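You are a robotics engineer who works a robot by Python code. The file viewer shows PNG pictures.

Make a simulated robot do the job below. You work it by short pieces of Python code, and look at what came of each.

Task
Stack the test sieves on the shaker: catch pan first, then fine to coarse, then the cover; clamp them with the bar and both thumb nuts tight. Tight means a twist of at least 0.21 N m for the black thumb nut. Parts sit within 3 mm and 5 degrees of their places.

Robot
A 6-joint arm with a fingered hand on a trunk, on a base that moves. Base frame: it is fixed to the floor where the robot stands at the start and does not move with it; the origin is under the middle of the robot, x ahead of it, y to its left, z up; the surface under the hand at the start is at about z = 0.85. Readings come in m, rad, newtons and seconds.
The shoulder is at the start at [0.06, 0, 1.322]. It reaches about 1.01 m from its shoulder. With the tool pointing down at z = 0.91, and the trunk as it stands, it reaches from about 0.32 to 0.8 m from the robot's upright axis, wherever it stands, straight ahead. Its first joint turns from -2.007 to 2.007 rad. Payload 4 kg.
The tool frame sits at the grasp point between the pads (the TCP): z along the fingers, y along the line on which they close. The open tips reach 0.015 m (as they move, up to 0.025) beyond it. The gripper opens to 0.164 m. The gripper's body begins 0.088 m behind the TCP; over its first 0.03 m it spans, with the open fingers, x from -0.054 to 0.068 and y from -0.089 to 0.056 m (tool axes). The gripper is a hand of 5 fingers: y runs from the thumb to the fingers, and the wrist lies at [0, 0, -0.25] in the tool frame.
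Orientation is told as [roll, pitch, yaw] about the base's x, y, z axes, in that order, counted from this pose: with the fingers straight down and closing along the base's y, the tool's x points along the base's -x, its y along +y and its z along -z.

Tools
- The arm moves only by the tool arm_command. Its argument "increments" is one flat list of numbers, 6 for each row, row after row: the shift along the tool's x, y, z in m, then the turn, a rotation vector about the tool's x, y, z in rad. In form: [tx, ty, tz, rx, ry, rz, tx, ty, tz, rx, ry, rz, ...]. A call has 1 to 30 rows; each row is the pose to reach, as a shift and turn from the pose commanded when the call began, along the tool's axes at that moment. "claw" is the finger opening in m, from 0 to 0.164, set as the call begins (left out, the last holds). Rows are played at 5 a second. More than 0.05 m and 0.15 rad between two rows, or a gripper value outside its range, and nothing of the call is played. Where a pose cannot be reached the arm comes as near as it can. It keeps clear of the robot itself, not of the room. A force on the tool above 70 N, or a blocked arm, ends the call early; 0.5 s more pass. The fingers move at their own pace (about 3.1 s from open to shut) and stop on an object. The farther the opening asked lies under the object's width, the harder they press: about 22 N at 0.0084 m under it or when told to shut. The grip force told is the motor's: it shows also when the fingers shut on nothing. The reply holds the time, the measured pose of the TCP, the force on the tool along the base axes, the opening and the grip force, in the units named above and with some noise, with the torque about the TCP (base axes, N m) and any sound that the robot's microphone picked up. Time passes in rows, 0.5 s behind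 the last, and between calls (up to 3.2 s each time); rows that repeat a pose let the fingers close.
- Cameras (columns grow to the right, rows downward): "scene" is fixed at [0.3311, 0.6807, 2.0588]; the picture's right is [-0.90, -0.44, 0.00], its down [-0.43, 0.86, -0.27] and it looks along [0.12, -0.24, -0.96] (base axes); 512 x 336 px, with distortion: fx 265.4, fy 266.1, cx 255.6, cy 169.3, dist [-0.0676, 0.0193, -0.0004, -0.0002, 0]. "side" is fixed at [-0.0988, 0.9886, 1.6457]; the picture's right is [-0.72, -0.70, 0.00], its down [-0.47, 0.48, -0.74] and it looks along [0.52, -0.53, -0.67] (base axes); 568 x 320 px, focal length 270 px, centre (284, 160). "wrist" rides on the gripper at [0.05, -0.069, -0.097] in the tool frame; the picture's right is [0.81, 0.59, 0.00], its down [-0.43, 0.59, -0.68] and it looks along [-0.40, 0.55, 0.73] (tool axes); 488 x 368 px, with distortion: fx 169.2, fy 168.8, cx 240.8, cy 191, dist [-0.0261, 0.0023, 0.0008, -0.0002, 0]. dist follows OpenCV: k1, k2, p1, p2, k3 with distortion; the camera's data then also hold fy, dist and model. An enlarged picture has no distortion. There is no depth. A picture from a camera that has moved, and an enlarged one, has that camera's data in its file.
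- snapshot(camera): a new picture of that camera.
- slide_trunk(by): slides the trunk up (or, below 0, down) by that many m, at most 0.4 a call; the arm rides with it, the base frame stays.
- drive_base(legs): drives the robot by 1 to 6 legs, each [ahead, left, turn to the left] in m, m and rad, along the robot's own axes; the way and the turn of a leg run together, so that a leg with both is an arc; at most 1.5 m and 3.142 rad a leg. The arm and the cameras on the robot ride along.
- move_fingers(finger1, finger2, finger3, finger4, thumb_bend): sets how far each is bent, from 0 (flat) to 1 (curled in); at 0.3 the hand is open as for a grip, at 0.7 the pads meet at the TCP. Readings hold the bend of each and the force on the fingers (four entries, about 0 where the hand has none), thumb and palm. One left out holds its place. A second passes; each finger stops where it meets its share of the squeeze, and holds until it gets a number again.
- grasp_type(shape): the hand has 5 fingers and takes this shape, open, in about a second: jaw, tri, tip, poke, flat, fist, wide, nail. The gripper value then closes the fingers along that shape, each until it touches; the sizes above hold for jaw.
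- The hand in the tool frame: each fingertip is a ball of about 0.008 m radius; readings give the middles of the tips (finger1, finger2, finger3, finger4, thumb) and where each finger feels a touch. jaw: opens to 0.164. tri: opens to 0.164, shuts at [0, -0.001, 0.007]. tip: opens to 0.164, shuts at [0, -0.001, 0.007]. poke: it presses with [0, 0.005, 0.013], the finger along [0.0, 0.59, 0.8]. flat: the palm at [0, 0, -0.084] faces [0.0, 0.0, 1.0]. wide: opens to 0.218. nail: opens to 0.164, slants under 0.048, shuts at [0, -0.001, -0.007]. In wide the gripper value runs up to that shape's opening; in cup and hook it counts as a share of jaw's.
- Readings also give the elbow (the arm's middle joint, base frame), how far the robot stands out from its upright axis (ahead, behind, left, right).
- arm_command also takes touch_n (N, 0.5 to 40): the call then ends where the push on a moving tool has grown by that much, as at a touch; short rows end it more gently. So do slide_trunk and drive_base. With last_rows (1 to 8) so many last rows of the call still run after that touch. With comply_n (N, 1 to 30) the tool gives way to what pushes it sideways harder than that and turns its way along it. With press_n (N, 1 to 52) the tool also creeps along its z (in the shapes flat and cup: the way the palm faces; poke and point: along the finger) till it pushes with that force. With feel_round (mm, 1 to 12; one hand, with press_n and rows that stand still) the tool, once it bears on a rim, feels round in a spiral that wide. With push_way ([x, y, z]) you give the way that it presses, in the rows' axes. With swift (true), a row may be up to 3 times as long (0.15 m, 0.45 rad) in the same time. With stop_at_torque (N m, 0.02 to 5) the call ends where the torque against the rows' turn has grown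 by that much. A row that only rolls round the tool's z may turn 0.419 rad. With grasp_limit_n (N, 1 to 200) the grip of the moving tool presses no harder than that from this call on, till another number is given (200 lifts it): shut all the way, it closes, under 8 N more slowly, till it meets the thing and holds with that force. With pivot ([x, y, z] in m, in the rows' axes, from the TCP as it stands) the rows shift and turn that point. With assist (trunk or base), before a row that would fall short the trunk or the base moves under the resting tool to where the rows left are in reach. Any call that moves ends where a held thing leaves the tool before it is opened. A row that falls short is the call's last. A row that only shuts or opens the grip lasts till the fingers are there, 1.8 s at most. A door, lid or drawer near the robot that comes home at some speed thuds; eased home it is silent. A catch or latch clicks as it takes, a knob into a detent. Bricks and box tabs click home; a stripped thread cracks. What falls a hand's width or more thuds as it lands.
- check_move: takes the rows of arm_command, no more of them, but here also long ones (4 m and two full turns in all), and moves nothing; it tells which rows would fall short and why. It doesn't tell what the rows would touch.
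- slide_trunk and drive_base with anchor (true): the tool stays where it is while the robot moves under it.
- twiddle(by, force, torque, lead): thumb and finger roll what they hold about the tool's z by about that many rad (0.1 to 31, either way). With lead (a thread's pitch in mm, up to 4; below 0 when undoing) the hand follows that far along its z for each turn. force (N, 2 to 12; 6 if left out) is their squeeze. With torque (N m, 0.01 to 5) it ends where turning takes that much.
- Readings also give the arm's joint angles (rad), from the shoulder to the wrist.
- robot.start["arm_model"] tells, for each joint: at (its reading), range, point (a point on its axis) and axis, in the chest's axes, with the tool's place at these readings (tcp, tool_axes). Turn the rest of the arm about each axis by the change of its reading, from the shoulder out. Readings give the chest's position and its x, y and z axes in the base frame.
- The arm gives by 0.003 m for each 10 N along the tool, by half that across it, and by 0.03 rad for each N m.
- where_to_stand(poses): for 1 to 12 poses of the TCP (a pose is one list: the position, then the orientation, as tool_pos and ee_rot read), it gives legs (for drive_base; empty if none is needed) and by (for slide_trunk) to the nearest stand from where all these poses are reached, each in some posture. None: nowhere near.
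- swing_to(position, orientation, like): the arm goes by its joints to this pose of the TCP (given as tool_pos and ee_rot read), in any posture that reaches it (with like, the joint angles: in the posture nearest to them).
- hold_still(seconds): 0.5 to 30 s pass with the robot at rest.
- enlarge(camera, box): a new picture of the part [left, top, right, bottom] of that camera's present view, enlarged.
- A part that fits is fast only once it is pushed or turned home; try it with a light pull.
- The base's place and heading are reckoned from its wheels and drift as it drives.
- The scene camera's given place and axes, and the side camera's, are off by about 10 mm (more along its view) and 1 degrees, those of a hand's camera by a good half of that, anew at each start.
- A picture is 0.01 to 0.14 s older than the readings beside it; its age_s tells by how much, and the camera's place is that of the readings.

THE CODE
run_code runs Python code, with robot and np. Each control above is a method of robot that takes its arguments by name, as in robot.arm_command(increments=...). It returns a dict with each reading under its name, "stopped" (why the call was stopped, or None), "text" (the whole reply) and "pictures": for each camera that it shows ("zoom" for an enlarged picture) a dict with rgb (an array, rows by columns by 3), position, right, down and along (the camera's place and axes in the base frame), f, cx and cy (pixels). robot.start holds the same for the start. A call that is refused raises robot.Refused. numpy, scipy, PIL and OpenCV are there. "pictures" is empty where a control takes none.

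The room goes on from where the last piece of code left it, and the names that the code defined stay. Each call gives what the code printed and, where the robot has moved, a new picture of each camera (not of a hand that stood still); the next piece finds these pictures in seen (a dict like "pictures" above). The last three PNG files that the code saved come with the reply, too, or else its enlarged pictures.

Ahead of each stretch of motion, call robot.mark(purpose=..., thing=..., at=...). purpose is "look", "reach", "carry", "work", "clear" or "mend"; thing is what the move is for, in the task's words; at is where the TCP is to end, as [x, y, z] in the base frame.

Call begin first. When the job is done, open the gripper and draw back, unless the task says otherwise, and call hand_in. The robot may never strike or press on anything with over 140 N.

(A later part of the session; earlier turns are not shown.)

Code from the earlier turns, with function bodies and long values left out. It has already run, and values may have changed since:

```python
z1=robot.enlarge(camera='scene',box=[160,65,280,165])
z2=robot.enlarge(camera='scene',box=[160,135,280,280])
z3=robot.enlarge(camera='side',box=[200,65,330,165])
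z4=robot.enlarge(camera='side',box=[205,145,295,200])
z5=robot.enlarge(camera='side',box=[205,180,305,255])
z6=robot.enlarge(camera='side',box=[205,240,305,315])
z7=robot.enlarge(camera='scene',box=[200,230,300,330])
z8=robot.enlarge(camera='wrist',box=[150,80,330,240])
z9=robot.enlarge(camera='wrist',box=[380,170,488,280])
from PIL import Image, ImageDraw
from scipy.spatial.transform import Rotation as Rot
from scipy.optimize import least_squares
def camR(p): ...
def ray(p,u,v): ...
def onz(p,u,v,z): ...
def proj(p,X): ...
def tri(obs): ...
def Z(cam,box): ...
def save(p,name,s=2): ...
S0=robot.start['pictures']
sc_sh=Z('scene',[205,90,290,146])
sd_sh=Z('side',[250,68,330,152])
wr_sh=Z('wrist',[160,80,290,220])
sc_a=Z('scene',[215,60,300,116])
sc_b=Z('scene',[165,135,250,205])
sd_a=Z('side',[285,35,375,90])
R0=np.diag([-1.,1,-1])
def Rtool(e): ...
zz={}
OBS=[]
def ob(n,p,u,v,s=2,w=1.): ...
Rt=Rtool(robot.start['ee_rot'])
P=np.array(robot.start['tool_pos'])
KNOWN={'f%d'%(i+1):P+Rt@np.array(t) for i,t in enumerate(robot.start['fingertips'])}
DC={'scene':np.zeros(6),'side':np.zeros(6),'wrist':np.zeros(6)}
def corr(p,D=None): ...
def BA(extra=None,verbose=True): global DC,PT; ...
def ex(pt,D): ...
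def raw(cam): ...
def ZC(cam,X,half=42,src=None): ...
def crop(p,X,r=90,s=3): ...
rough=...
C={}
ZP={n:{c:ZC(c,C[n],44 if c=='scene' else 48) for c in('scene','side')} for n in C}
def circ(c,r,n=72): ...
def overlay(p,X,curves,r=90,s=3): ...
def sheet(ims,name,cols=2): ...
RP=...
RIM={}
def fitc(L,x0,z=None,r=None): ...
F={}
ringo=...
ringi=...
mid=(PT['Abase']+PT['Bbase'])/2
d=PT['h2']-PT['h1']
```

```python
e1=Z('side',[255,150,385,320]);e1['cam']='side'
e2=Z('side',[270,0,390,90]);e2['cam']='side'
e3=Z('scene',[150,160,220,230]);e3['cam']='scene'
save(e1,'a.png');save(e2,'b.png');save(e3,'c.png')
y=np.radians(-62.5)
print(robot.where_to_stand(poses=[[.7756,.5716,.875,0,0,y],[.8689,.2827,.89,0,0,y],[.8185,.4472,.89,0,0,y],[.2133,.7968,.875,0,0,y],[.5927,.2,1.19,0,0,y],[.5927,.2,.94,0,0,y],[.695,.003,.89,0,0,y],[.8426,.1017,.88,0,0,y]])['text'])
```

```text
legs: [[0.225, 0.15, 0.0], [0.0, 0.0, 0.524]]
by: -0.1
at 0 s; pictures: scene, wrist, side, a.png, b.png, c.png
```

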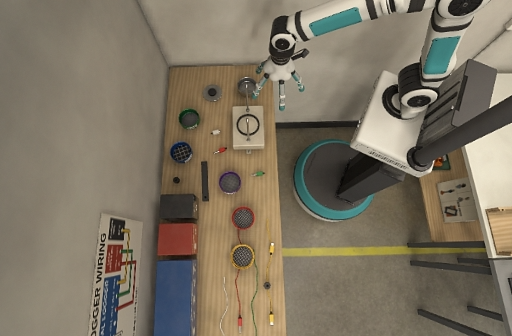

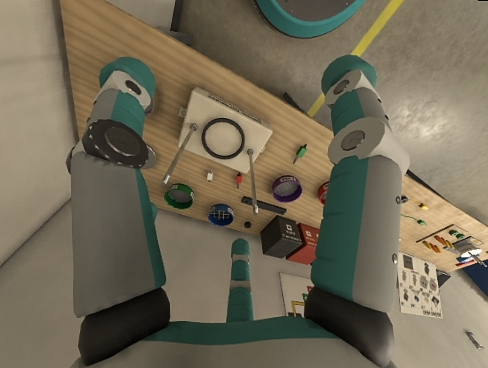

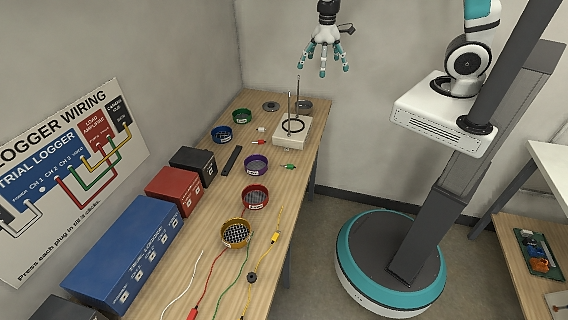

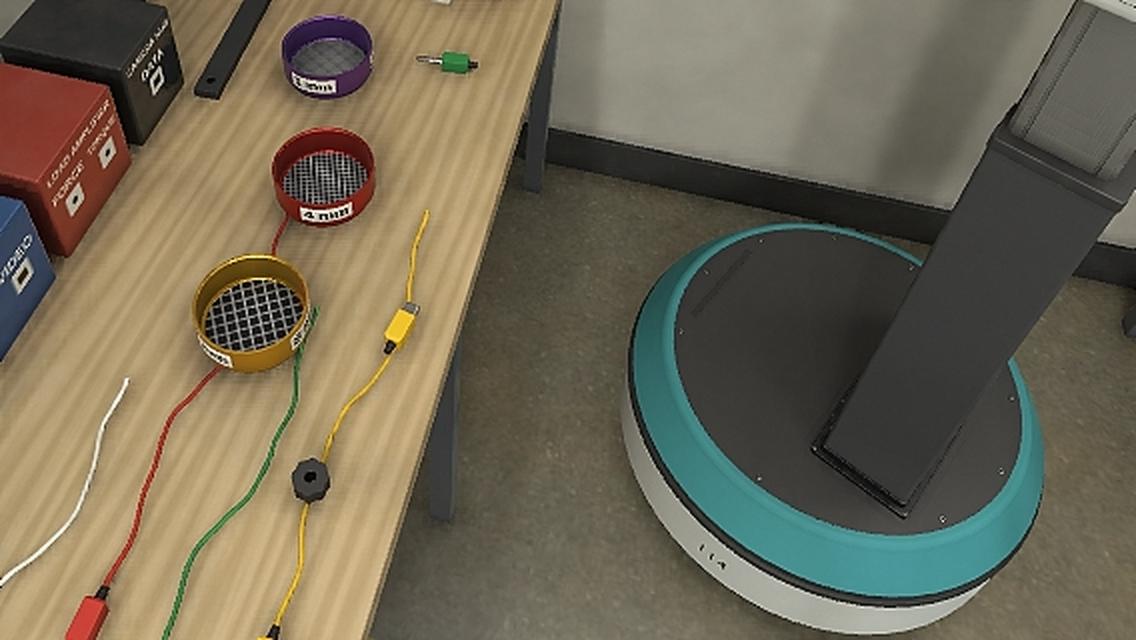

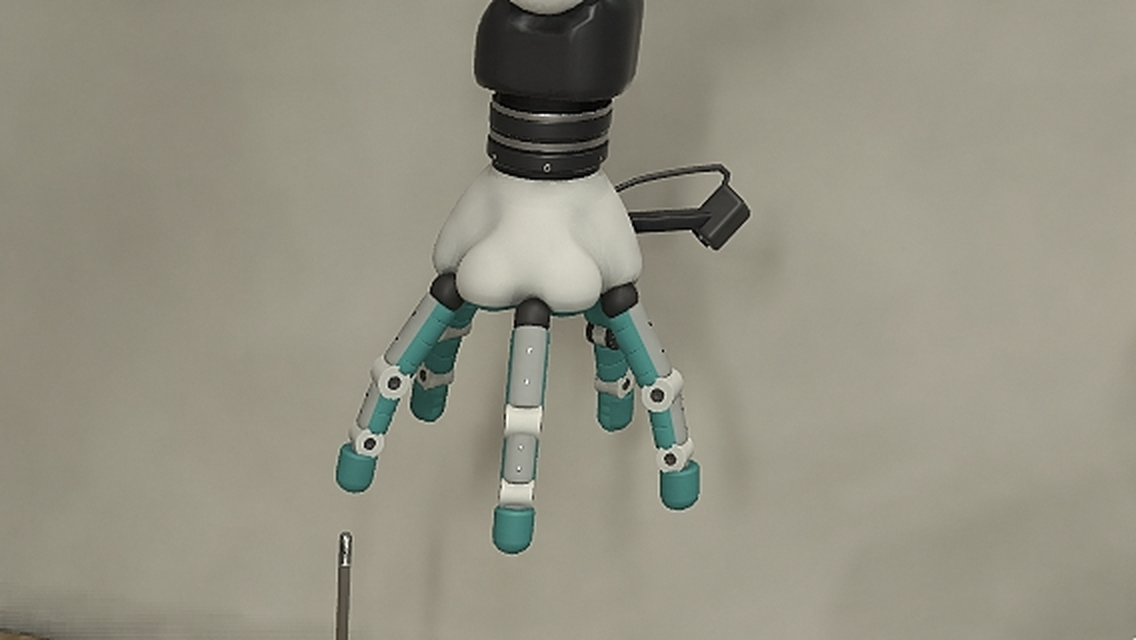

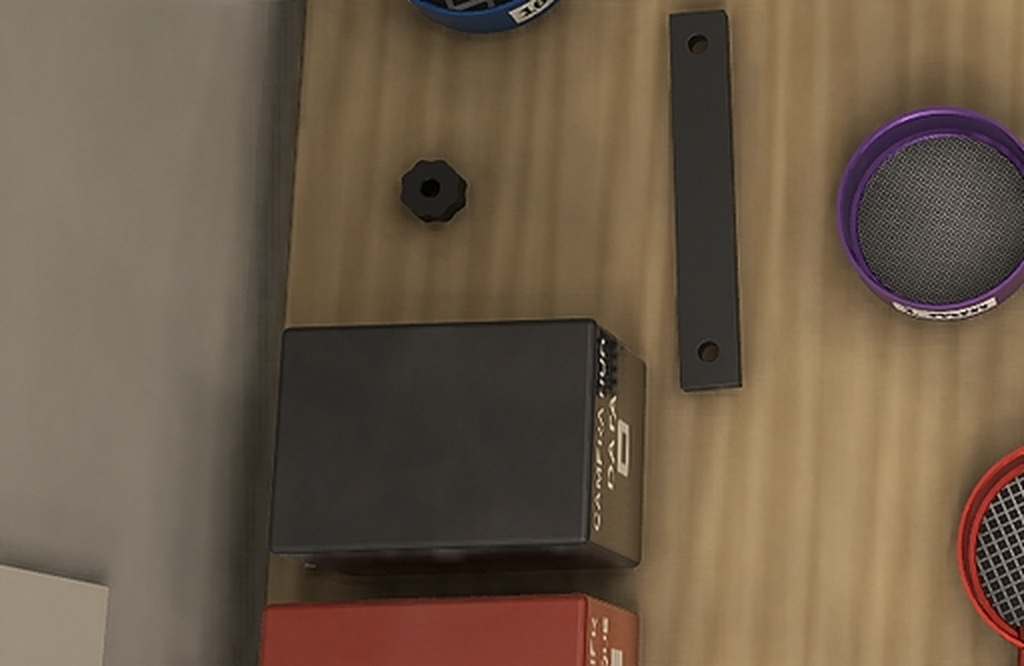

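```python
nb=np.array([np.cos(np.radians(26.7)),np.sin(np.radians(26.7)),0]);tb=np.array([-nb[1],nb[0],0])
def nt(X): return np.array([X@nb,X@tb,X[2]])
print('leg',nt(onz(corr(e1),443/2,519/2,0)),nt(onz(corr(e1),533/2,191/2,0)))
X,e=tri([(corr(e3),597/2,319/2),(corr(e1),165/2,6/2)]);print('box top corner',nt(X),e)
X2,e=tri([(corr(e3),588/2,540/2),(corr(e1),121/2,63/2)]);print('box top corner',nt(X2),e)
print('box back',nt(onz(corr(e3),284/2,329/2,X[2])),'bottom',nt(onz(corr(e3),646/2,365/2,.856)),nt(onz(corr(e3),640/2,565/2,.856)))
print('bench back',nt(onz(corr(e3),300/2,100/2,.856)))
X,e=tri([(corr(e3),107/2,586/2),(corr(S0['side']),149,155)]);print('poster',nt(X),e)
X,e=tri([(corr(S0['scene']),101,209),(corr(S0['side']),114,77)]);print('poster',nt(X),e)
for n in F: print(n,nt(F[n][:3]))
for n in('nut1','nut2','h1','h2','Atop','Btop'): print(n,nt(PT[n]))
# shaker corners
for a,b,c in(((337,198),(528,343),(243,356)),((692,188),(741,375),(311,65)),((712,648),(675,562),(736,279))):
    X,e=tri([(corr(sc_sh),a[0]/2,a[1]/2),(corr(sd_sh),b[0]/2,b[1]/2),(corr(wr_sh),c[0]/2,c[1]/2)]);print('shaker',nt(X),np.round(e,4))
X,e=tri([(corr(sc_b),467/2,629/2),(corr(zz['z4']),114,178)]);print('bar bottom corner',X,e)
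for u,v in((456,253),(511,249),(466,626),(526,624)): print(onz(corr(sc_b),u/2,v/2,.8665))
X,e=tri([(corr(sc_b),884/2,180/2),(corr(sd_sh),520/2,629/2),(corr(zz['z4']),479,30)]);print('tab',X,e)
X,e=tri([(corr(zz['z1']),91,10),(corr(sd_sh),219/2,153/2)]);print('bench corner',X,e)
X,e=tri([(corr(sc_b),640/2,565/2),(corr(e1),140/2,146/2)]) if False else tri([(corr(e3),640/2,565/2),(corr(e1),140/2,146/2)]);print('box foot',X,e)
```

```text
leg [0.5395 0.2752 0.    ] [ 0.5485 -0.4085  0.    ]
box top corner [0.8466 0.2461 0.9681] [0.0012692129938047436, 0.0012692129938046942]
box top corner [0.8428 0.3412 0.9762] [0.00033634205903378567, 0.00033634205903370213]
box back [0.981  0.2475 0.9681] bottom [0.8466 0.2467 0.856 ] [0.8456 0.3411 0.856 ]
bench back [1.0221 0.1122 0.856 ]
poster [1.0355 0.3601 0.9992] [0.0019839366565234462, 0.0019839366565232125]
poster [1.0418 0.3507 1.2915] [0.004259628511880487, 0.004259628511880204]
pan [ 0.6224 -0.3094  0.8934]
purple [0.7026 0.1806 0.8925]
cover [ 0.7984 -0.2877  0.8675]
green [ 0.9033 -0.1379  0.8934]
red [0.6452 0.3388 0.8919]
yellow [0.6491 0.4978 0.8916]
blue [0.9321 0.0318 0.8914]
nut1 [0.9498 0.1621 0.8748]
nut2 [0.5486 0.616  0.8749]
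h1 [0.8259 0.0891 0.8667]
h2 [0.8155 0.2421 0.8664]
Atop [ 0.6204 -0.1644  1.1222]
Btop [ 0.6183 -0.0113  1.1224]
shaker [ 0.6917 -0.1866  0.9044] [0.0008 0.001  0.0005]
shaker [ 0.5496 -0.1902  0.9043] [0.0014 0.001  0.0023]
shaker [0.5456 0.0106 0.906 ] [0.0002 0.0023 0.0021]
bar bottom corner [0.6251 0.6034 0.8531] [0.0002354638403790443, 0.00023546384037897923]
[0.7162 0.4439 0.8665]
[0.6929 0.4304 0.8665]
[0.623  0.6033 0.8665]
[0.598  0.5902 0.8665]
tab [0.5455 0.3154 0.8563] [0.00028208865189673576, 0.0010444555621011307, 0.0009594344585230497]
bench corner [1.1205 0.0599 0.8574] [0.0006174535400280792, 0.0006174535400282119]
box foot [0.6025 0.6858 0.8579] [0.001344174164473499, 0.001344174164473496]
at 0 s; pictures: none, as the robot has not moved
```

```python
AM=robot.start['arm_model']
def fk(q):
    p=np.array(AM['tcp']);R=np.array(AM['tool_axes']).T
    for i in range(6,-1,-1):
        if i==2: continue
        Q=Rot.from_rotvec(np.array(AM['axis'][i])*(q[i]-AM['at'][i])).as_matrix();o=np.array(AM['point'][i])
        p=o+Q@(p-o);R=Q@R
    return p,R
def ik(pos,yaw,base,h,dz):
    Rz=Rot.from_euler('z',h).as_matrix();pl=Rz.T@(np.array(pos)-np.array([base[0],base[1],1.3205+dz]));Rl=Rz.T@Rtool([0,0,yaw])
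    def f(x):
        q=np.r_[x[:2],0,x[2:]];p,R=fk(q);return np.r_[p-pl,.3*Rot.from_matrix(R@Rl.T).as_rotvec()]
    az=np.arctan2(pl[1],pl[0]);s=least_squares(f,[-az,.6,1.4,0,1,az+h-yaw-1.57]);return s.x,np.linalg.norm(s.fun)
YAW=np.radians(-62.5)
for n_,t_,dz in((.21,.04,0),(.23,.04,0),(.21,.04,-.08)):
    b=n_*nb+t_*tb;print('stand',b,dz)
    for nm,pp in(('nut1',[.7756,.5716,.875]),('nut1hi',[.7756,.5716,1.05]),('green',[.8689,.2827,.89]),('nut2',[.2133,.7968,.875]),('seathi',[.5927,.2,1.2]),('Bhi',[.5575,.2677,1.17]),('seat',[.5927,.2,.94]),('pan',[.695,.003,.89])):
        print('  ',nm,*ik(pp,YAW,b,0,dz))
```

```text
stand [0.1696 0.1301 0.    ] 0
   nut1 [-0.6807  1.4324  0.77   -0.0005  0.941   0.2009] 1.866078944764582e-09
   nut1hi [-0.6807  1.0765  0.9824 -0.0005  1.0844  0.2009] 2.0157877688860192e-09
   green [-0.2362  1.2404  1.1195 -0.0015  0.7832 -0.2427] 1.1200093387336404e-13
   nut2 [-1.5935  1.3026  1.036   0.0015  0.8044  1.1125] 2.5439637332672055e-12
   seathi [-0.1946 -0.016   2.2693 -0.0015  0.8897 -0.2845] 9.490038820394118e-09
   Bhi [-0.4007  0.0051  2.3375 -0.0012  0.8006 -0.0785] 9.162911484246796e-09
   seat [-0.1939  0.6585  2.2675 -0.0051  0.2171 -0.2812] 1.5199808121928177e-13
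   pan [ 0.2628  0.9185  1.8623 -0.0045  0.3617 -0.7387] 3.3818388904791154e-12
stand [0.1875 0.1391 0.    ] 0
   nut1 [-0.6869  1.3552  0.9273 -0.0005  0.8609  0.2072] 3.069085602067471e-11
   nut1hi [-0.687   1.009   1.109  -0.0005  1.0254  0.2072] 1.243981560444316e-10
   green [-0.2291  1.1903  1.2261 -0.0017  0.7268 -0.2497] 1.0177299470501265e-14
   nut2 [-1.6209  1.2784  1.087   0.0015  0.7776  1.1398] 8.127223761349133e-13
   seathi [-0.1794 -0.068   2.325  -0.0015  0.8861 -0.2997] 2.5367991172652526e-15
   Bhi [-0.3968 -0.0476  2.3954 -0.0012  0.7955 -0.0824] 3.55806991875366e-15
   seat [-0.1786  0.6404  2.3231 -0.0063  0.1796 -0.2953] 2.8378363752762387e-13
   pan [ 0.2913  0.9005  1.9113 -0.005   0.3306 -0.7666] 1.2566513944903563e-11
stand [0.1696 0.1301 0.    ] -0.08
   nut1 [-0.6807  1.2459  0.9158 -0.0005  0.9818  0.2009] 3.796357410116121e-13
   nut1hi [-0.6808  0.9713  0.9672 -0.0004  1.2049  0.2009] 6.378273967056289e-11
   green [-0.2363  1.0726  1.2149 -0.0014  0.8556 -0.2428] 1.91071919875729e-09
   nut2 [-1.5934  1.1286  1.1479  0.0014  0.8665  1.1125] 1.2595693576953783e-08
   seathi [-0.1948 -0.1303  2.1655 -0.0013  1.1078 -0.2846] 1.359719122066225e-14
   Bhi [-0.4009 -0.1328  2.2487 -0.001   1.0274 -0.0786] 3.4759961253061646e-14
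   seat [-0.1941  0.4191  2.3256 -0.0029  0.3983 -0.2833] 3.3650529068621746e-12
   pan [ 0.2626  0.7206  1.9412 -0.0035  0.4807 -0.7396] 9.251037059455624e-15
at 0 s; pictures: none, as the robot has not moved
```

```python
robot.mark(purpose='reach',thing='catch pan',at=[0.669,0.273,1.216])
r=robot.drive_base(legs=[[0.17,0.13,0.0]])
print(r['text'])
s=robot.snapshot(camera='wrist');print(s['text'],s.keys())
```

```text
time: 2.1
tool_pos: [0.6696, 0.271, 1.2153]
ee_rot: [-0.003, 0.004, -0.003]
wrist_force: [0.7, 1.1, -0.6]
ft_torque: [0.04, 0.01, -0.03]
gripper_width: 0.1638
finger_force: 0.0
shape: jaw
bend: [0.3, 0.3, 0.3, 0.3, 0.3]
finger forces: [0.1, 0.0, 0.0, 0.1, 0.0, 0.0]
fingertips: [[0.0852, -0.028, 0.0068], [0.0527, 0.0734, 0.0066], [-0.0527, 0.0732, 0.0067], [-0.0844, -0.0279, 0.0075], [0.0, -0.0905, 0.0072]]
joint angles: [-0.316, 0.19, 0.0, 1.977, 0.0, 0.977, -1.255]
elbow: [0.3285, 0.161, 1.6615]
trunk travel left (down, up): [-0.85, 0.14]
robot x, y, heading: [0.1706, 0.1263, -0.006]
stands out: [0.596, 0.321, 0.308, 0.308]
chest position: [0.1707, 0.1319, 1.3213]
chest axes: [[1.0, -0.0044, -0.0014], [0.0044, 1.0, -0.0016], [0.0014, 0.0016, 1.0]]
taken dict_keys(['stopped', 'text', 'taken', 'pictures'])
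at 2 s; pictures: scene, wrist, side
```

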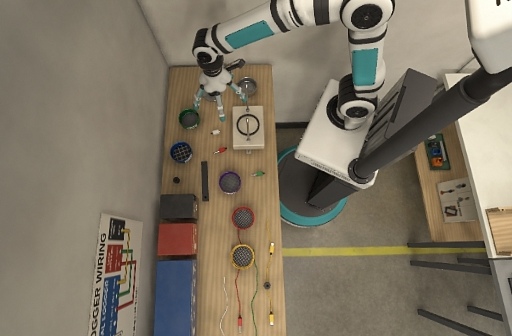

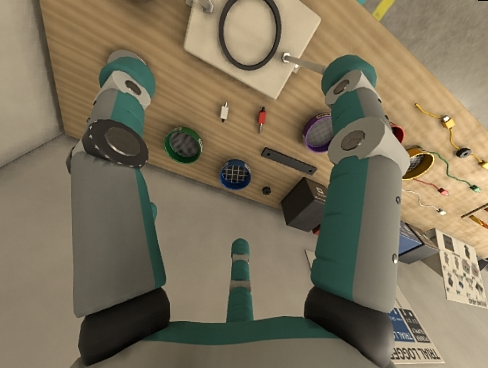

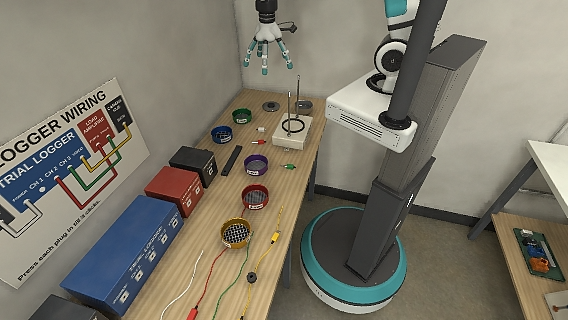

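```python
L=[robot.snapshot(camera='wrist')['pictures']['wrist'] for i in range(6)]
for p in L: print(p['position'],p['along'])
def ZZ(cam,box):
    q=Z(cam,box);q['cam']=cam;return q
w1=ZZ('wrist',[170,0,350,136]);w2=ZZ('wrist',[160,85,340,221]);sd2=ZZ('side',[225,32,315,85]);sc2=ZZ('scene',[180,75,265,131])
Rt=Rtool(r['ee_rot']);P=np.array(r['tool_pos']);tips=np.array([P+Rt@np.array(t) for t in r['fingertips']])
def over(p,curves,s=2):
    im=Image.fromarray(np.asarray(p['rgb']).astype(np.uint8));im=im.resize((im.width*s,im.height*s),Image.LANCZOS);d=ImageDraw.Draw(im)
    for cv,col,rad in curves:
        for u,v in proj(corr(p),cv):
            d.ellipse([u*s-rad,v*s-rad,u*s+rad,v*s+rad],fill=col)
    return im
allp=np.array([PT[n] for n in PT if n[0]!='f'])
cur=[(allp,'magenta',2),(circ([.5925,.2001,.914],.0538),'yellow',1)]+[(circ(F[n][:3],.049),'white',1) for n in F]
over(w1,cur).save('a.png');over(w2,cur).save('b.png');sheet([over(sd2,[(tips,'red',2)]),over(sc2,[(tips,'red',2)])],'c.png',1)
```

```text
[0.6194 0.203  1.3119] [ 0.3987  0.5433 -0.7388]
[0.6194 0.203  1.3119] [ 0.3987  0.5433 -0.7388]
[0.6194 0.203  1.3119] [ 0.3987  0.5433 -0.7388]
[0.6194 0.203  1.3119] [ 0.3987  0.5433 -0.7388]
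[0.6194 0.203  1.3119] [ 0.3987  0.5433 -0.7388]
[0.6194 0.203  1.3119] [ 0.3987  0.5433 -0.7388]
at 2 s; pictures: a.png, b.png, c.png
```

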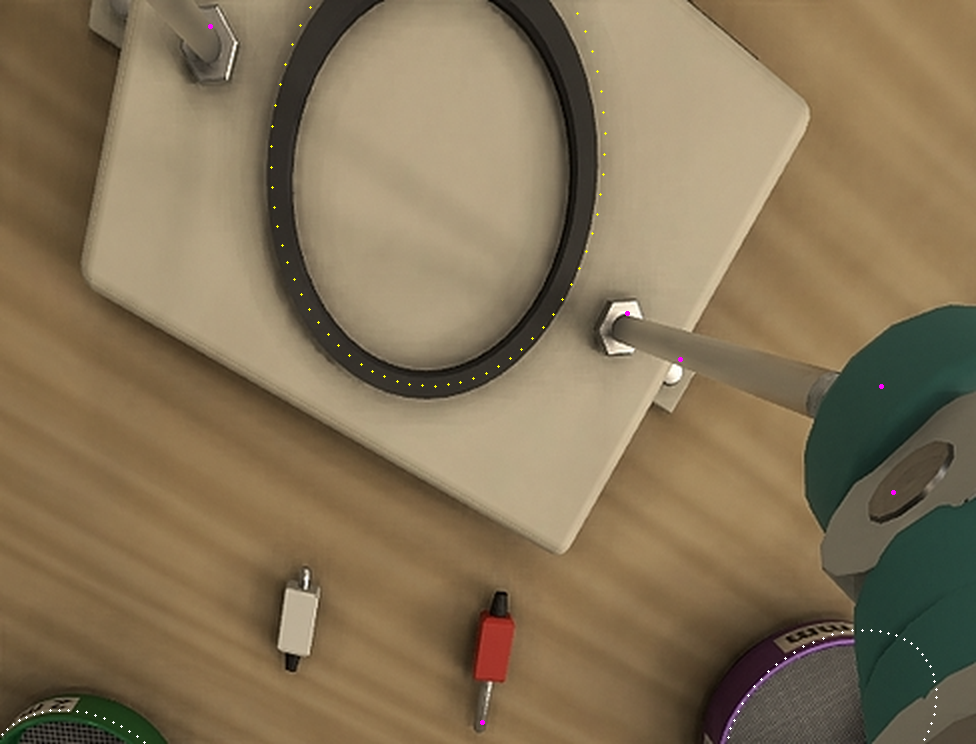

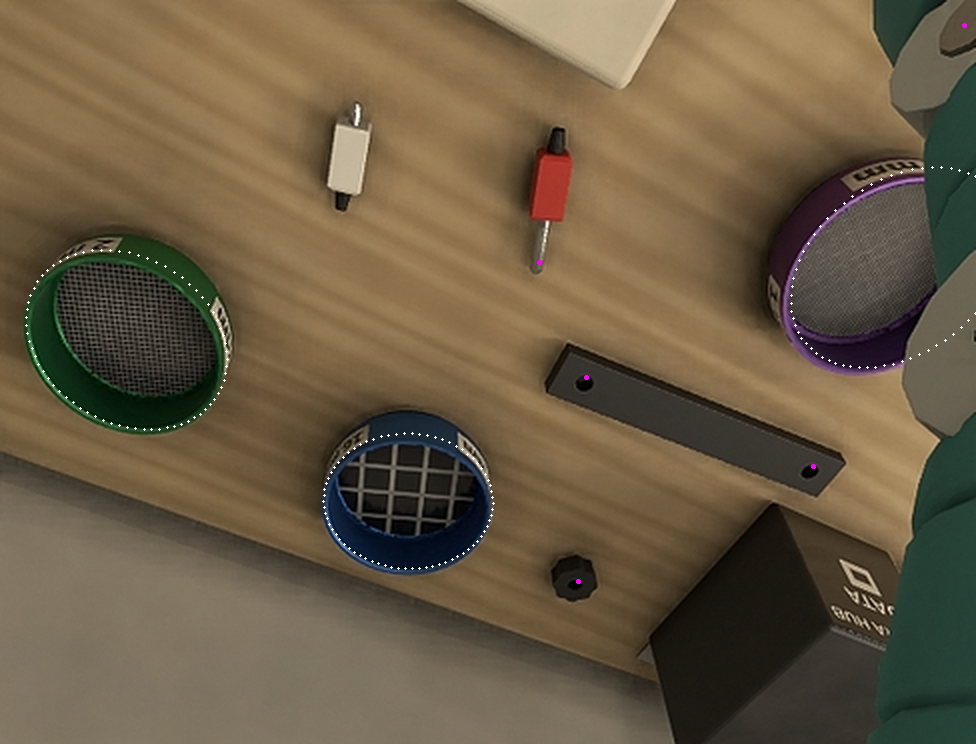

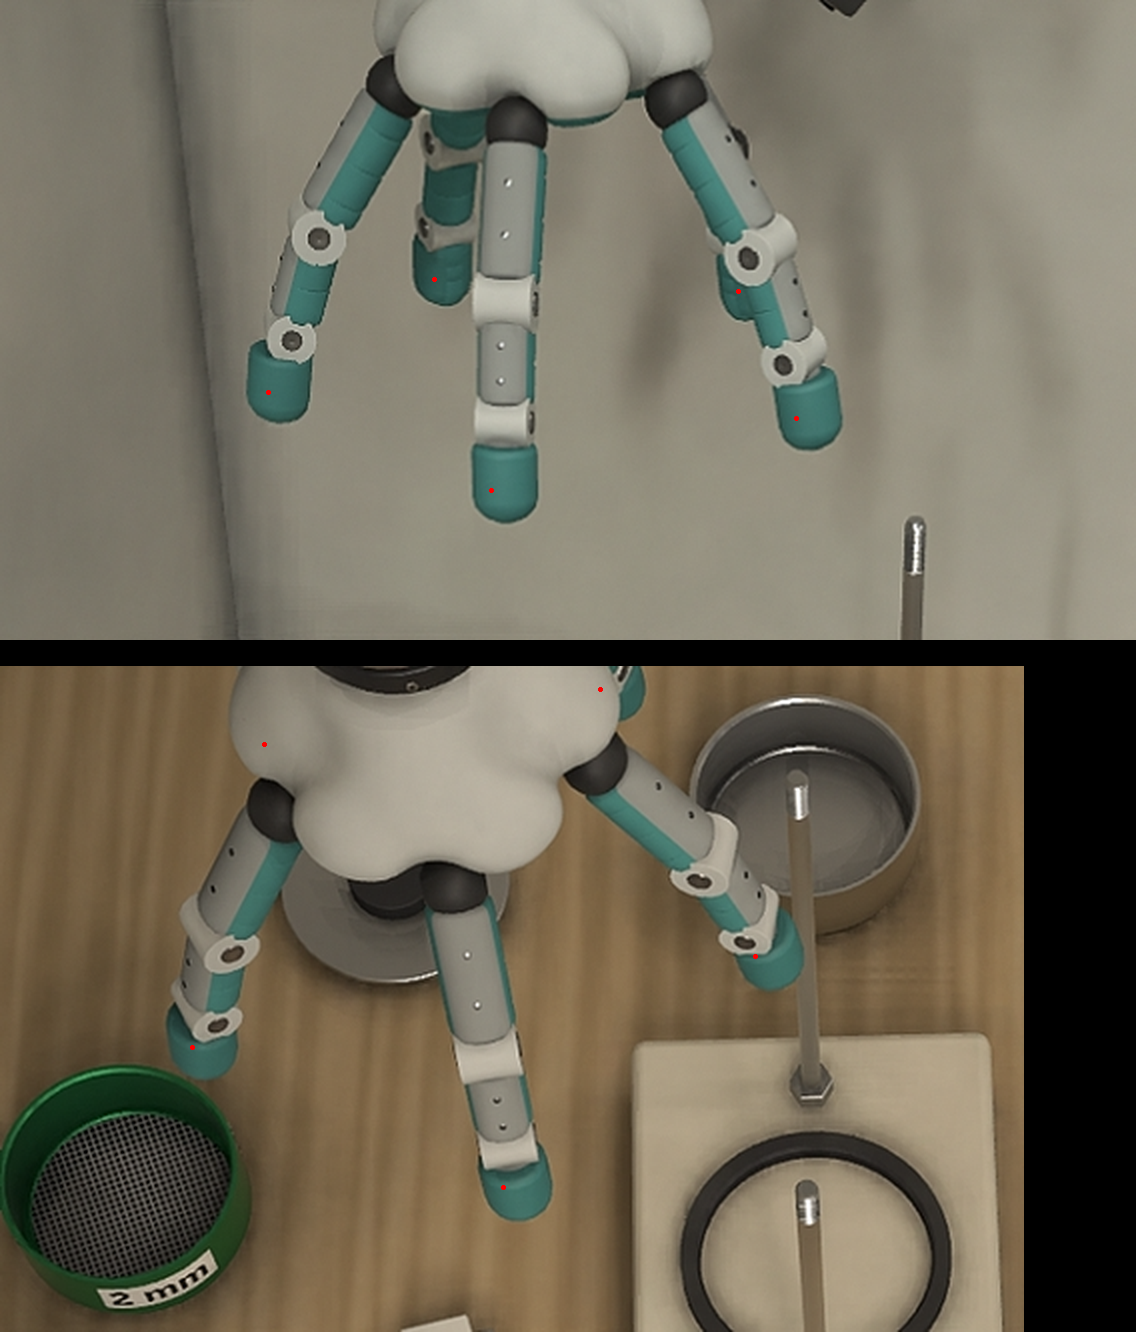

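```python
from scipy.optimize import least_squares
# groups = robot poses; each has a small pose error. group 0 also has the wheel drift
GR={0:dict(P=np.array(robot.start['tool_pos']),R=Rtool(robot.start['ee_rot'])),1:dict(P=np.array(r['tool_pos']),R=Rtool(r['ee_rot']))}
for p in (wr_sh,zz['z8'],zz['z9'],S0['wrist']): p['g']=0
for p in (w1,w2): p['g']=1
TIP={}
for g,rr in((0,robot.start),(1,r)):
    for i,t in enumerate(rr['fingertips']): TIP['f%d'%(i+1)+('' if g==0 else '_%d'%g)]=(g,np.array(t))
ob('f3_1',sd2,279,392,w=.7);ob('f2_1',sd2,505,490,w=.7);ob('f1_1',sd2,810,419,w=.7);ob('f4_1',sd2,442,277,w=.5)
ob('f3_1',sc2,204,1048-666,w=.7);ob('f2_1',sc2,518,1187-666,w=.7);ob('f1_1',sc2,770,959-666,w=.7)
ob('Abase',w1,207,44,w=.4);ob('Bbase',w1,622,328,w=.6);ob('screw',w1,672,374,w=.5);ob('redtip',w1,480,727);ob('redtip',w2,537,269)
ob('h1',w2,584,383);ob('h2',w2,810,471);ob('nut1',w2,574,585)
OBS[:]=[o for o in OBS if not(o[0]=='h2' and o[1] is wr_sh)]
ob('h2',wr_sh,783,698,w=.5)
RIM['green']+= [(w2,x/2,y/2) for x,y in((26,315),(140,434),(229,365))]
RIM['blue']+= [(w2,x/2,y/2) for x,y in((323,500),(408,575),(493,505))]
RIM['purple']+= [(w2,x/2,y/2) for x,y in((783,305),(860,374))]
RIM['ringo']+=[(w1,x/2,y/2) for x,y in((268,170),(598,160),(425,398))]
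RIM['ringi']+=[(w1,x/2,y/2) for x,y in((293,170),(579,160))]
F['ringo']=np.array([.5926,.2001,.914,.0538]);F['ringi']=np.array([.5926,.2001,.914,.0458])
DG={g:np.zeros(6) for g in GR}
def corr(p,D=None,G=None):
    d=(D or DC)[p['cam']]
    if '_M' not in p: p['_M']=camR(p)
    M=p['_M'];q={k:p[k] for k in('f','cx','cy','fy','dist') if k in p}
    pos=np.array(p['position'])+M.T@d[:3]
    M2=Rot.from_rotvec(d[3:]).as_matrix().T@M
    g=p.get('g');G=G or DG
    if p['cam']=='wrist' and g in G:
        Q=Rot.from_rotvec(G[g][3:]).as_matrix();pos=GR[g]['P']+G[g][:3]+Q@(pos-GR[g]['P']);M2=M2@Q.T
    q['position']=pos;q['right'],q['down'],q['along']=M2;q['_R']=M2;q['cam']=p['cam'];return q
_camR=camR
def camR(p):
    if '_R' in p: return p['_R']
    M=np.array([p['right'],p['down'],p['along']],float);U,_,Vt=np.linalg.svd(M);return U@Vt
def BA(extra=None,verbose=True):
    global DC,PT,DG
    names=sorted({o[0] for o in OBS}-set(TIP));cn=sorted(RIM);gs=sorted(GR)
    X0=[PT[n] if n in PT else tri([(corr(o[1]),o[2],o[3]) for o in OBS if o[0]==n])[0] for n in names]
    pics={id(o[1]):o[1] for o in OBS};pics.update({id(l[0]):l[0] for n in cn for l in RIM[n]})
    a=18+6*len(gs);b=a+3*len(names)
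    def un(x):
        D={'scene':x[:6],'side':x[6:12],'wrist':x[12:18]};G={g:x[18+6*i:24+6*i] for i,g in enumerate(gs)}
        pt={n:x[a+3*i:a+3+3*i] for i,n in enumerate(names)}
        for n,(g,t) in TIP.items(): pt[n]=GR[g]['P']+G[g][:3]+Rot.from_rotvec(G[g][3:]).as_matrix()@GR[g]['R']@t
        return D,G,pt,{n:x[b+4*i:b+4+4*i] for i,n in enumerate(cn)}
    def res(x):
        D,G,pt,ci=un(x);r=[];cp={k:corr(p,D,G) for k,p in pics.items()}
        for n,p,u,v,w in OBS: r+=list((proj(cp[id(p)],pt[n])[0]-[u,v])*w/0.8)
        for n in cn:
            for p,u,v in RIM[n]: r.append((np.linalg.norm(onz(cp[id(p)],u,v,ci[n][2])[:2]-ci[n][:2])-ci[n][3])/.0006)
        for c,s in(('scene',1.2),('side',1.2),('wrist',.55)):
            r+=list(D[c][:3]/(np.array([.007,.007,.012])*s))+list(D[c][3:]/(.012*s))
        for g in gs: r+=list(G[g]/([.005,.005,.0006,.002,.002,.008] if g==0 else [.0006]*3+[.002]*3))
        if extra: r+=list(extra(pt,ci))
        return np.array(r)
    x0=np.r_[DC['scene'],DC['side'],DC['wrist'],np.ravel([DG.get(g,np.zeros(6)) for g in gs]),np.ravel(X0),np.ravel([F[n] for n in cn])]
    s=least_squares(res,x0,loss='soft_l1',f_scale=2,x_scale=.001,max_nfev=25)
    DC,DG,PT,ci=un(s.x);F.update(ci)
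    if verbose:
        print(DC,DG,s.cost)
        for n in names+list(TIP): print(n,PT[n],[np.round(proj(corr(p),PT[n])[0]-[u,v],1).tolist() for m,p,u,v,w in OBS if m==n])
        for n in cn: print(n,F[n],np.round([1000*(np.linalg.norm(onz(corr(p),u,v,F[n][2])[:2]-F[n][:2])-F[n][3]) for p,u,v in RIM[n]],1))
SV=['purple','green','red','yellow','blue']
def ex2(pt,ci):
    r=ex(pt,None);m=(pt['Abase']+pt['Bbase'])/2
    r+=list((ci['ringo']-ci['ringi'])[:3]/.0004)+list((ci['ringo'][:2]-m[:2])/.0004)
    for n in SV+['pan']: r+=[(ci[n][2]-ci['purple'][2])/.0005,(ci[n][3]-ci['purple'][3])/.0003]
    return r
import time;t0=time.time();BA(ex2);print(time.time()-t0)
```

```text
{'scene': array([-0.0029, -0.0046,  0.0214,  0.0007,  0.0089,  0.01  ]), 'side': array([-0.0029, -0.0088,  0.0115, -0.0093,  0.0053,  0.0077]), 'wrist': array([ 0.0012, -0.0044,  0.0009,  0.0075, -0.0032,  0.0063])} {0: array([ 0.0033,  0.0024, -0.0001, -0.0002,  0.0008, -0.0008]), 1: array([-0.0001,  0.    ,  0.0001,  0.0005, -0.0008,  0.0006])} 37.15641325645744
Abase [0.6317 0.1337 0.9123] [[0.2, 0.0], [0.1, -0.3], [-0.1, -0.2], [-0.2, 0.4], [1.1, 0.3]]
Atop [0.6317 0.1337 1.1216] [[-0.3, -0.1], [0.3, 0.1], [0.3, -0.4], [0.1, 0.2]]
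Bbase [0.5612 0.2692 0.9123] [[0.4, 0.2], [-0.0, -0.2], [-0.3, 0.7], [0.3, 0.5], [-0.2, -0.5]]
Btop [0.5612 0.2692 1.1218] [[-0.2, 0.1], [0.1, 0.1], [-0.1, -0.3]]
grtip [0.4868 0.4035 0.8628] [[-0.2, 0.1], [-0.1, -0.1], [0.1, -0.5]]
h1 [0.7011 0.452  0.8665] [[-0.2, -0.3], [0.0, -0.1], [0.1, -0.2], [0.2, 0.4], [-0.0, 0.2]]
h2 [0.6232 0.584  0.8664] [[0.0, -0.3], [0.2, 0.1], [-0.0, 0.6], [0.9, 1.1]]
knob [0.847  0.1026 0.8749] [[0.2, -0.1], [-0.2, 0.0]]
nut1 [0.7794 0.5725 0.8739] [[-0.1, -0.4], [0.3, 1.4], [0.5, -0.1]]
nut2 [0.2178 0.7975 0.8744] [[0.2, 0.2], [0.2, 0.1], [-2.3, 0.4]]
redtip [0.6878 0.3831 0.8626] [[0.7, 0.0], [-0.1, 0.0], [-0.1, 0.1], [-0.1, 0.6], [-0.2, -0.1]]
screw [0.5434 0.3034 0.862 ] [[-0.2, -0.2], [-0.1, -0.4], [-0.2, 0.3], [0.8, -1.4]]
wtip [0.3932 0.8457 0.8651] [[0.3, -0.2], [-0.2, 0.0]]
ytip [0.3328 0.548  0.8651] [[-0.9, 0.4], [0.4, -0.1]]
f1 [0.4171 0.1179 1.2097] [[-0.4, -0.4]]
f2 [0.4498 0.2192 1.2097] [[-1.3, 0.3], [-1.1, 1.1]]
f3 [0.5552 0.2189 1.2094] [[0.1, 0.0], [0.6, 0.1]]
f4 [0.5867 0.1177 1.2087] [[1.3, 0.2], [2.5, 0.3]]
f5 [0.5022 0.0553 1.2092] [[0.6, -0.4]]
f1_1 [0.5842 0.2432 1.2089] [[-0.5, -0.2], [-0.2, -1.8]]
f2_1 [0.6169 0.3445 1.2088] [[-0.5, 0.3], [-0.4, 0.5]]
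f3_1 [0.7223 0.3441 1.2084] [[-0.1, 0.1], [0.3, -0.3]]
f4_1 [0.7538 0.2429 1.2077] [[1.4, 0.4]]
f5_1 [0.6693 0.1805 1.2084] []
blue [0.821  0.4492 0.8917 0.0492] [-0.1  0.3 -0.2 -1.9 -0.  -0.4  0.1  0.8  0.3  0.4  0.3]
cover [0.8463 0.1029 0.8658 0.0489] [-0.1  0.  -0.1 -0.2  0.  -0.1  0.2  0.2]
green [0.8722 0.284  0.8922 0.0492] [-0.1 -0.  -0.8 -0.2 -0.4 -0.1  0.3 -0.1  0.3 -0.1  1.5]
pan [0.6988 0.0046 0.8919 0.0488] [-0.  -0.1  0.   0.  -0.  -0.6 -0.7]
purple [0.5506 0.478  0.8919 0.0492] [-0.3  0.2 -0.2  0.4  0.2  0.   0.4  0.3  0.7 -0.1]
red [0.4281 0.5936 0.8919 0.0491] [-0.3 -0.2 -0.1 -0.  -0.1 -0.1  0.2  0.1]
ringi [0.5959 0.2018 0.9135 0.046 ] [ 0.3  0.   0.2 -1.  -0.4  0.5 -0.2 -0.6 -0.   0.1  1.1]
ringo [0.5963 0.2015 0.9137 0.0538] [-0.6 -0.1 -0.1  0.3  0.4  0.3 -0.  -0.3  0.4 -0.1 -0.2 -0.1]
yellow [0.3603 0.7373 0.8919 0.0492] [ 0.2 -0.1 -0.   0.1  0.   0.4 -0.3 -0.4]
5.91543173789978
at 2 s; pictures: none, as the robot has not moved
```

```python
CMD=dict(P=np.array([0.6695,0.2712,1.2158]),R=Rtool([-0.001,0.001,-0.004]))
LAST=r
def meas(r): return np.array(r['tool_pos']),Rtool(r['ee_rot'])
def curve(pts,rad=.06):
    pts=[np.array(p,float) for p in pts];out=[pts[0]]
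    for i in range(1,len(pts)-1):
        a,b,c=pts[i-1:i+2];la=np.linalg.norm(b-a);lc=np.linalg.norm(c-b)
        ra=rad[i-1] if np.ndim(rad) else rad
        da=min(ra,la*(.95 if i==1 else .5));dc=min(ra,lc*(.95 if i==len(pts)-2 else .5))
        p0=b+(a-b)/la*da;p2=b+(c-b)/lc*dc
        for t in np.linspace(0,1,25): out.append((1-t)**2*p0+2*t*(1-t)*b+t*t*p2)
    out.append(pts[-1]);out=np.array(out);s=np.r_[0,np.cumsum(np.linalg.norm(np.diff(out,axis=0),axis=1))]
    return out,s
def plan(wps,R1=None,step=.04,rad=.06,turn=(0,1),ramp=3,nmin=2,rstep=.13):
    P0,Ra=CMD['P'],CMD['R'];R1=Ra if R1 is None else R1
    pts,s=curve([P0]+list(wps),rad);rv=Rot.from_matrix(Ra.T@R1).as_rotvec()
    for n in range(nmin,200):
        k=np.arange(n)+.5;v=np.minimum(1,np.minimum(k,n-k)/ramp);v=np.sin(v*np.pi/2);u=np.cumsum(v)/v.sum()
        w=np.clip((u-turn[0])/(turn[1]-turn[0]),0,1)
        if np.diff(np.r_[0,u]).max()*s[-1]<=step and np.diff(np.r_[0,w]).max()*np.linalg.norm(rv)<=rstep: break
    return [(np.array([np.interp(a*s[-1],s,pts[:,j]) for j in range(3)]) if s[-1]>1e-9 else P0,Ra@Rot.from_rotvec(rv*b).as_matrix()) for a,b in zip(u,w)]
def incs(poses):
    P0,Ra=CMD['P'],CMD['R']
    return [float(x) for p,R in poses for x in np.r_[Ra.T@(p-P0),Rot.from_matrix(Ra.T@R).as_rotvec()]]
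def brief(r):
    print('pos',r['tool_pos'],'rot',r['ee_rot'],'F',r['wrist_force'],'T',r['ft_torque'],'w',r['gripper_width'],'ff',r['finger_force'],r['finger forces'],'stopped:',r['stopped'])
    known=('time','tool_pos','ee_rot','wrist_force','ft_torque','gripper_width','finger_force','shape','bend','finger forces','fingertips','joint angles','elbow','trunk travel','robot x','stands out','chest')
    for l in r['text'].split('\n'):
        if not l.startswith(known): print('   >',l)
def sync(r,g=.5):
    Pm,Rm=meas(r);CMD['P']=CMD['P']+g*(Pm-CMD['P']);CMD['R']=CMD['R']@Rot.from_rotvec(g*Rot.from_matrix(CMD['R'].T@Rm).as_rotvec()).as_matrix()
def play(poses,gain=.4,**kw):
    global LAST
    assert len(poses)<=30,len(poses)
    r=robot.arm_command(increments=incs(poses),**kw);LAST=r
    CMD['P'],CMD['R']=poses[-1]
    print('err mm',np.round((meas(r)[0]-CMD['P'])*1000,1),end=' ');brief(r)
    sync(r,1 if r['stopped'] else gain);return r
def go(wps,R1=None,step=.04,rad=.06,turn=(0,1),ramp=3,nmin=2,gain=.4,hold=0,**kw):
    ps=plan(wps,R1,step,rad,turn,ramp,nmin);return play(ps+[ps[-1]]*hold,gain,**kw)
def newgroup(r):
    g=max(GR)+1;GR[g]=dict(P=meas(r)[0],R=meas(r)[1]);DG[g]=np.zeros(6);return g
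def W(box=None,g=None):
    q=ZZ('wrist',box) if box else robot.snapshot(camera='wrist')['pictures']['wrist'];q['cam']='wrist';q['g']=g;return q
RD=Rtool([0,0,YAW])
c=F['pan'][:2]
robot.mark(purpose='reach',thing='catch pan',at=[c[0],c[1],.892])
r=go([[c[0],c[1],1.2],[c[0],c[1],.955]],RD,rad=.1,turn=(0,.7),claw=.128)
print(r['fingertips'],r['joint angles'])
g=newgroup(r);wa=W(None,g)
over(wa,[(circ(F['pan'][:3],.049),'red',1)]).save('a.png')
```

```text
err mm [ 1.1 -1.2  0.1] pos [0.6999, 0.0034, 0.9551] rot [-0.004, -0.001, -1.086] F [-0.3, -0.2, -0.3] T [0.01, 0.0, -0.02] w 0.1274 ff 0.0 [0.0, 0.1, 0.0, 0.1, 0.0, 0.0] stopped: None
   > joints allow a turn about the tool's z of: [3.665, -2.269]
[[0.0676, -0.0214, 0.0073], [0.0421, 0.0578, 0.0076], [-0.042, 0.058, 0.0069], [-0.0681, -0.0217, 0.007], [0.0005, -0.0725, 0.0065]] [0.257, 0.756, 0.0, 1.925, -0.007, 0.463, -0.74]
at 6 s; pictures: scene, wrist, side, a.png
```

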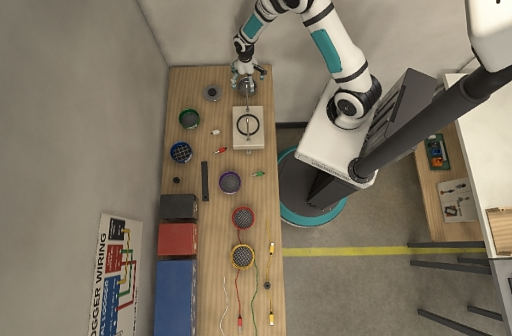

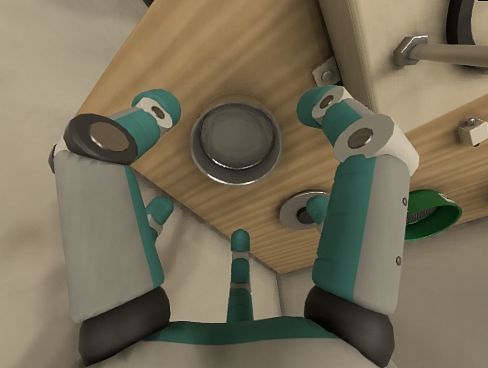

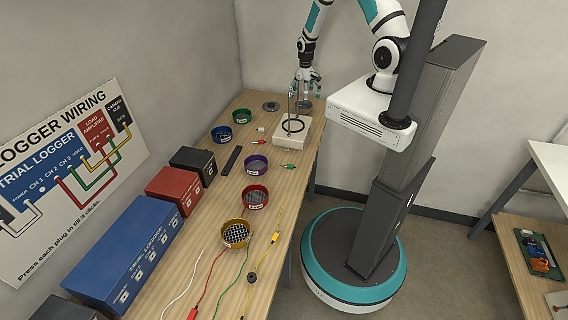

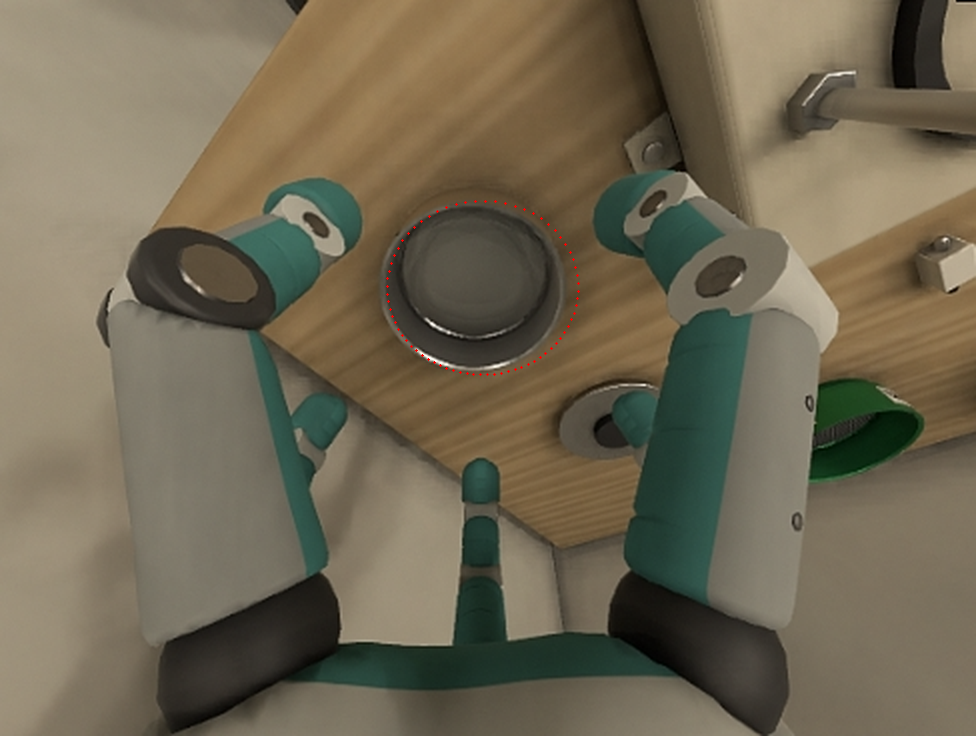

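```python
w3=W([140,70,340,290],g);w4=W([280,0,488,156],g)
sd3=ZZ('side',[265,68,355,120]);sc3=ZZ('scene',[205,55,290,111])
def tipsW(r): 
    P,Rt=meas(r);return np.array([P+Rt@np.array(t) for t in r['fingertips']])
tips=tipsW(r)
cur=[(tips,'red',2),(np.array([PT[n] for n in PT if n[0]!='f']),'magenta',2),(circ(F['pan'][:3],.049),'red',1),(circ(F['cover'][:3],.049),'red',1)]
over(w3,cur,3).save('a.png');over(w4,cur).save('b.png');sheet([over(sd3,cur),over(sc3,cur)],'c.png',1)
```

```text
at 6 s; pictures: a.png, b.png, c.png
```

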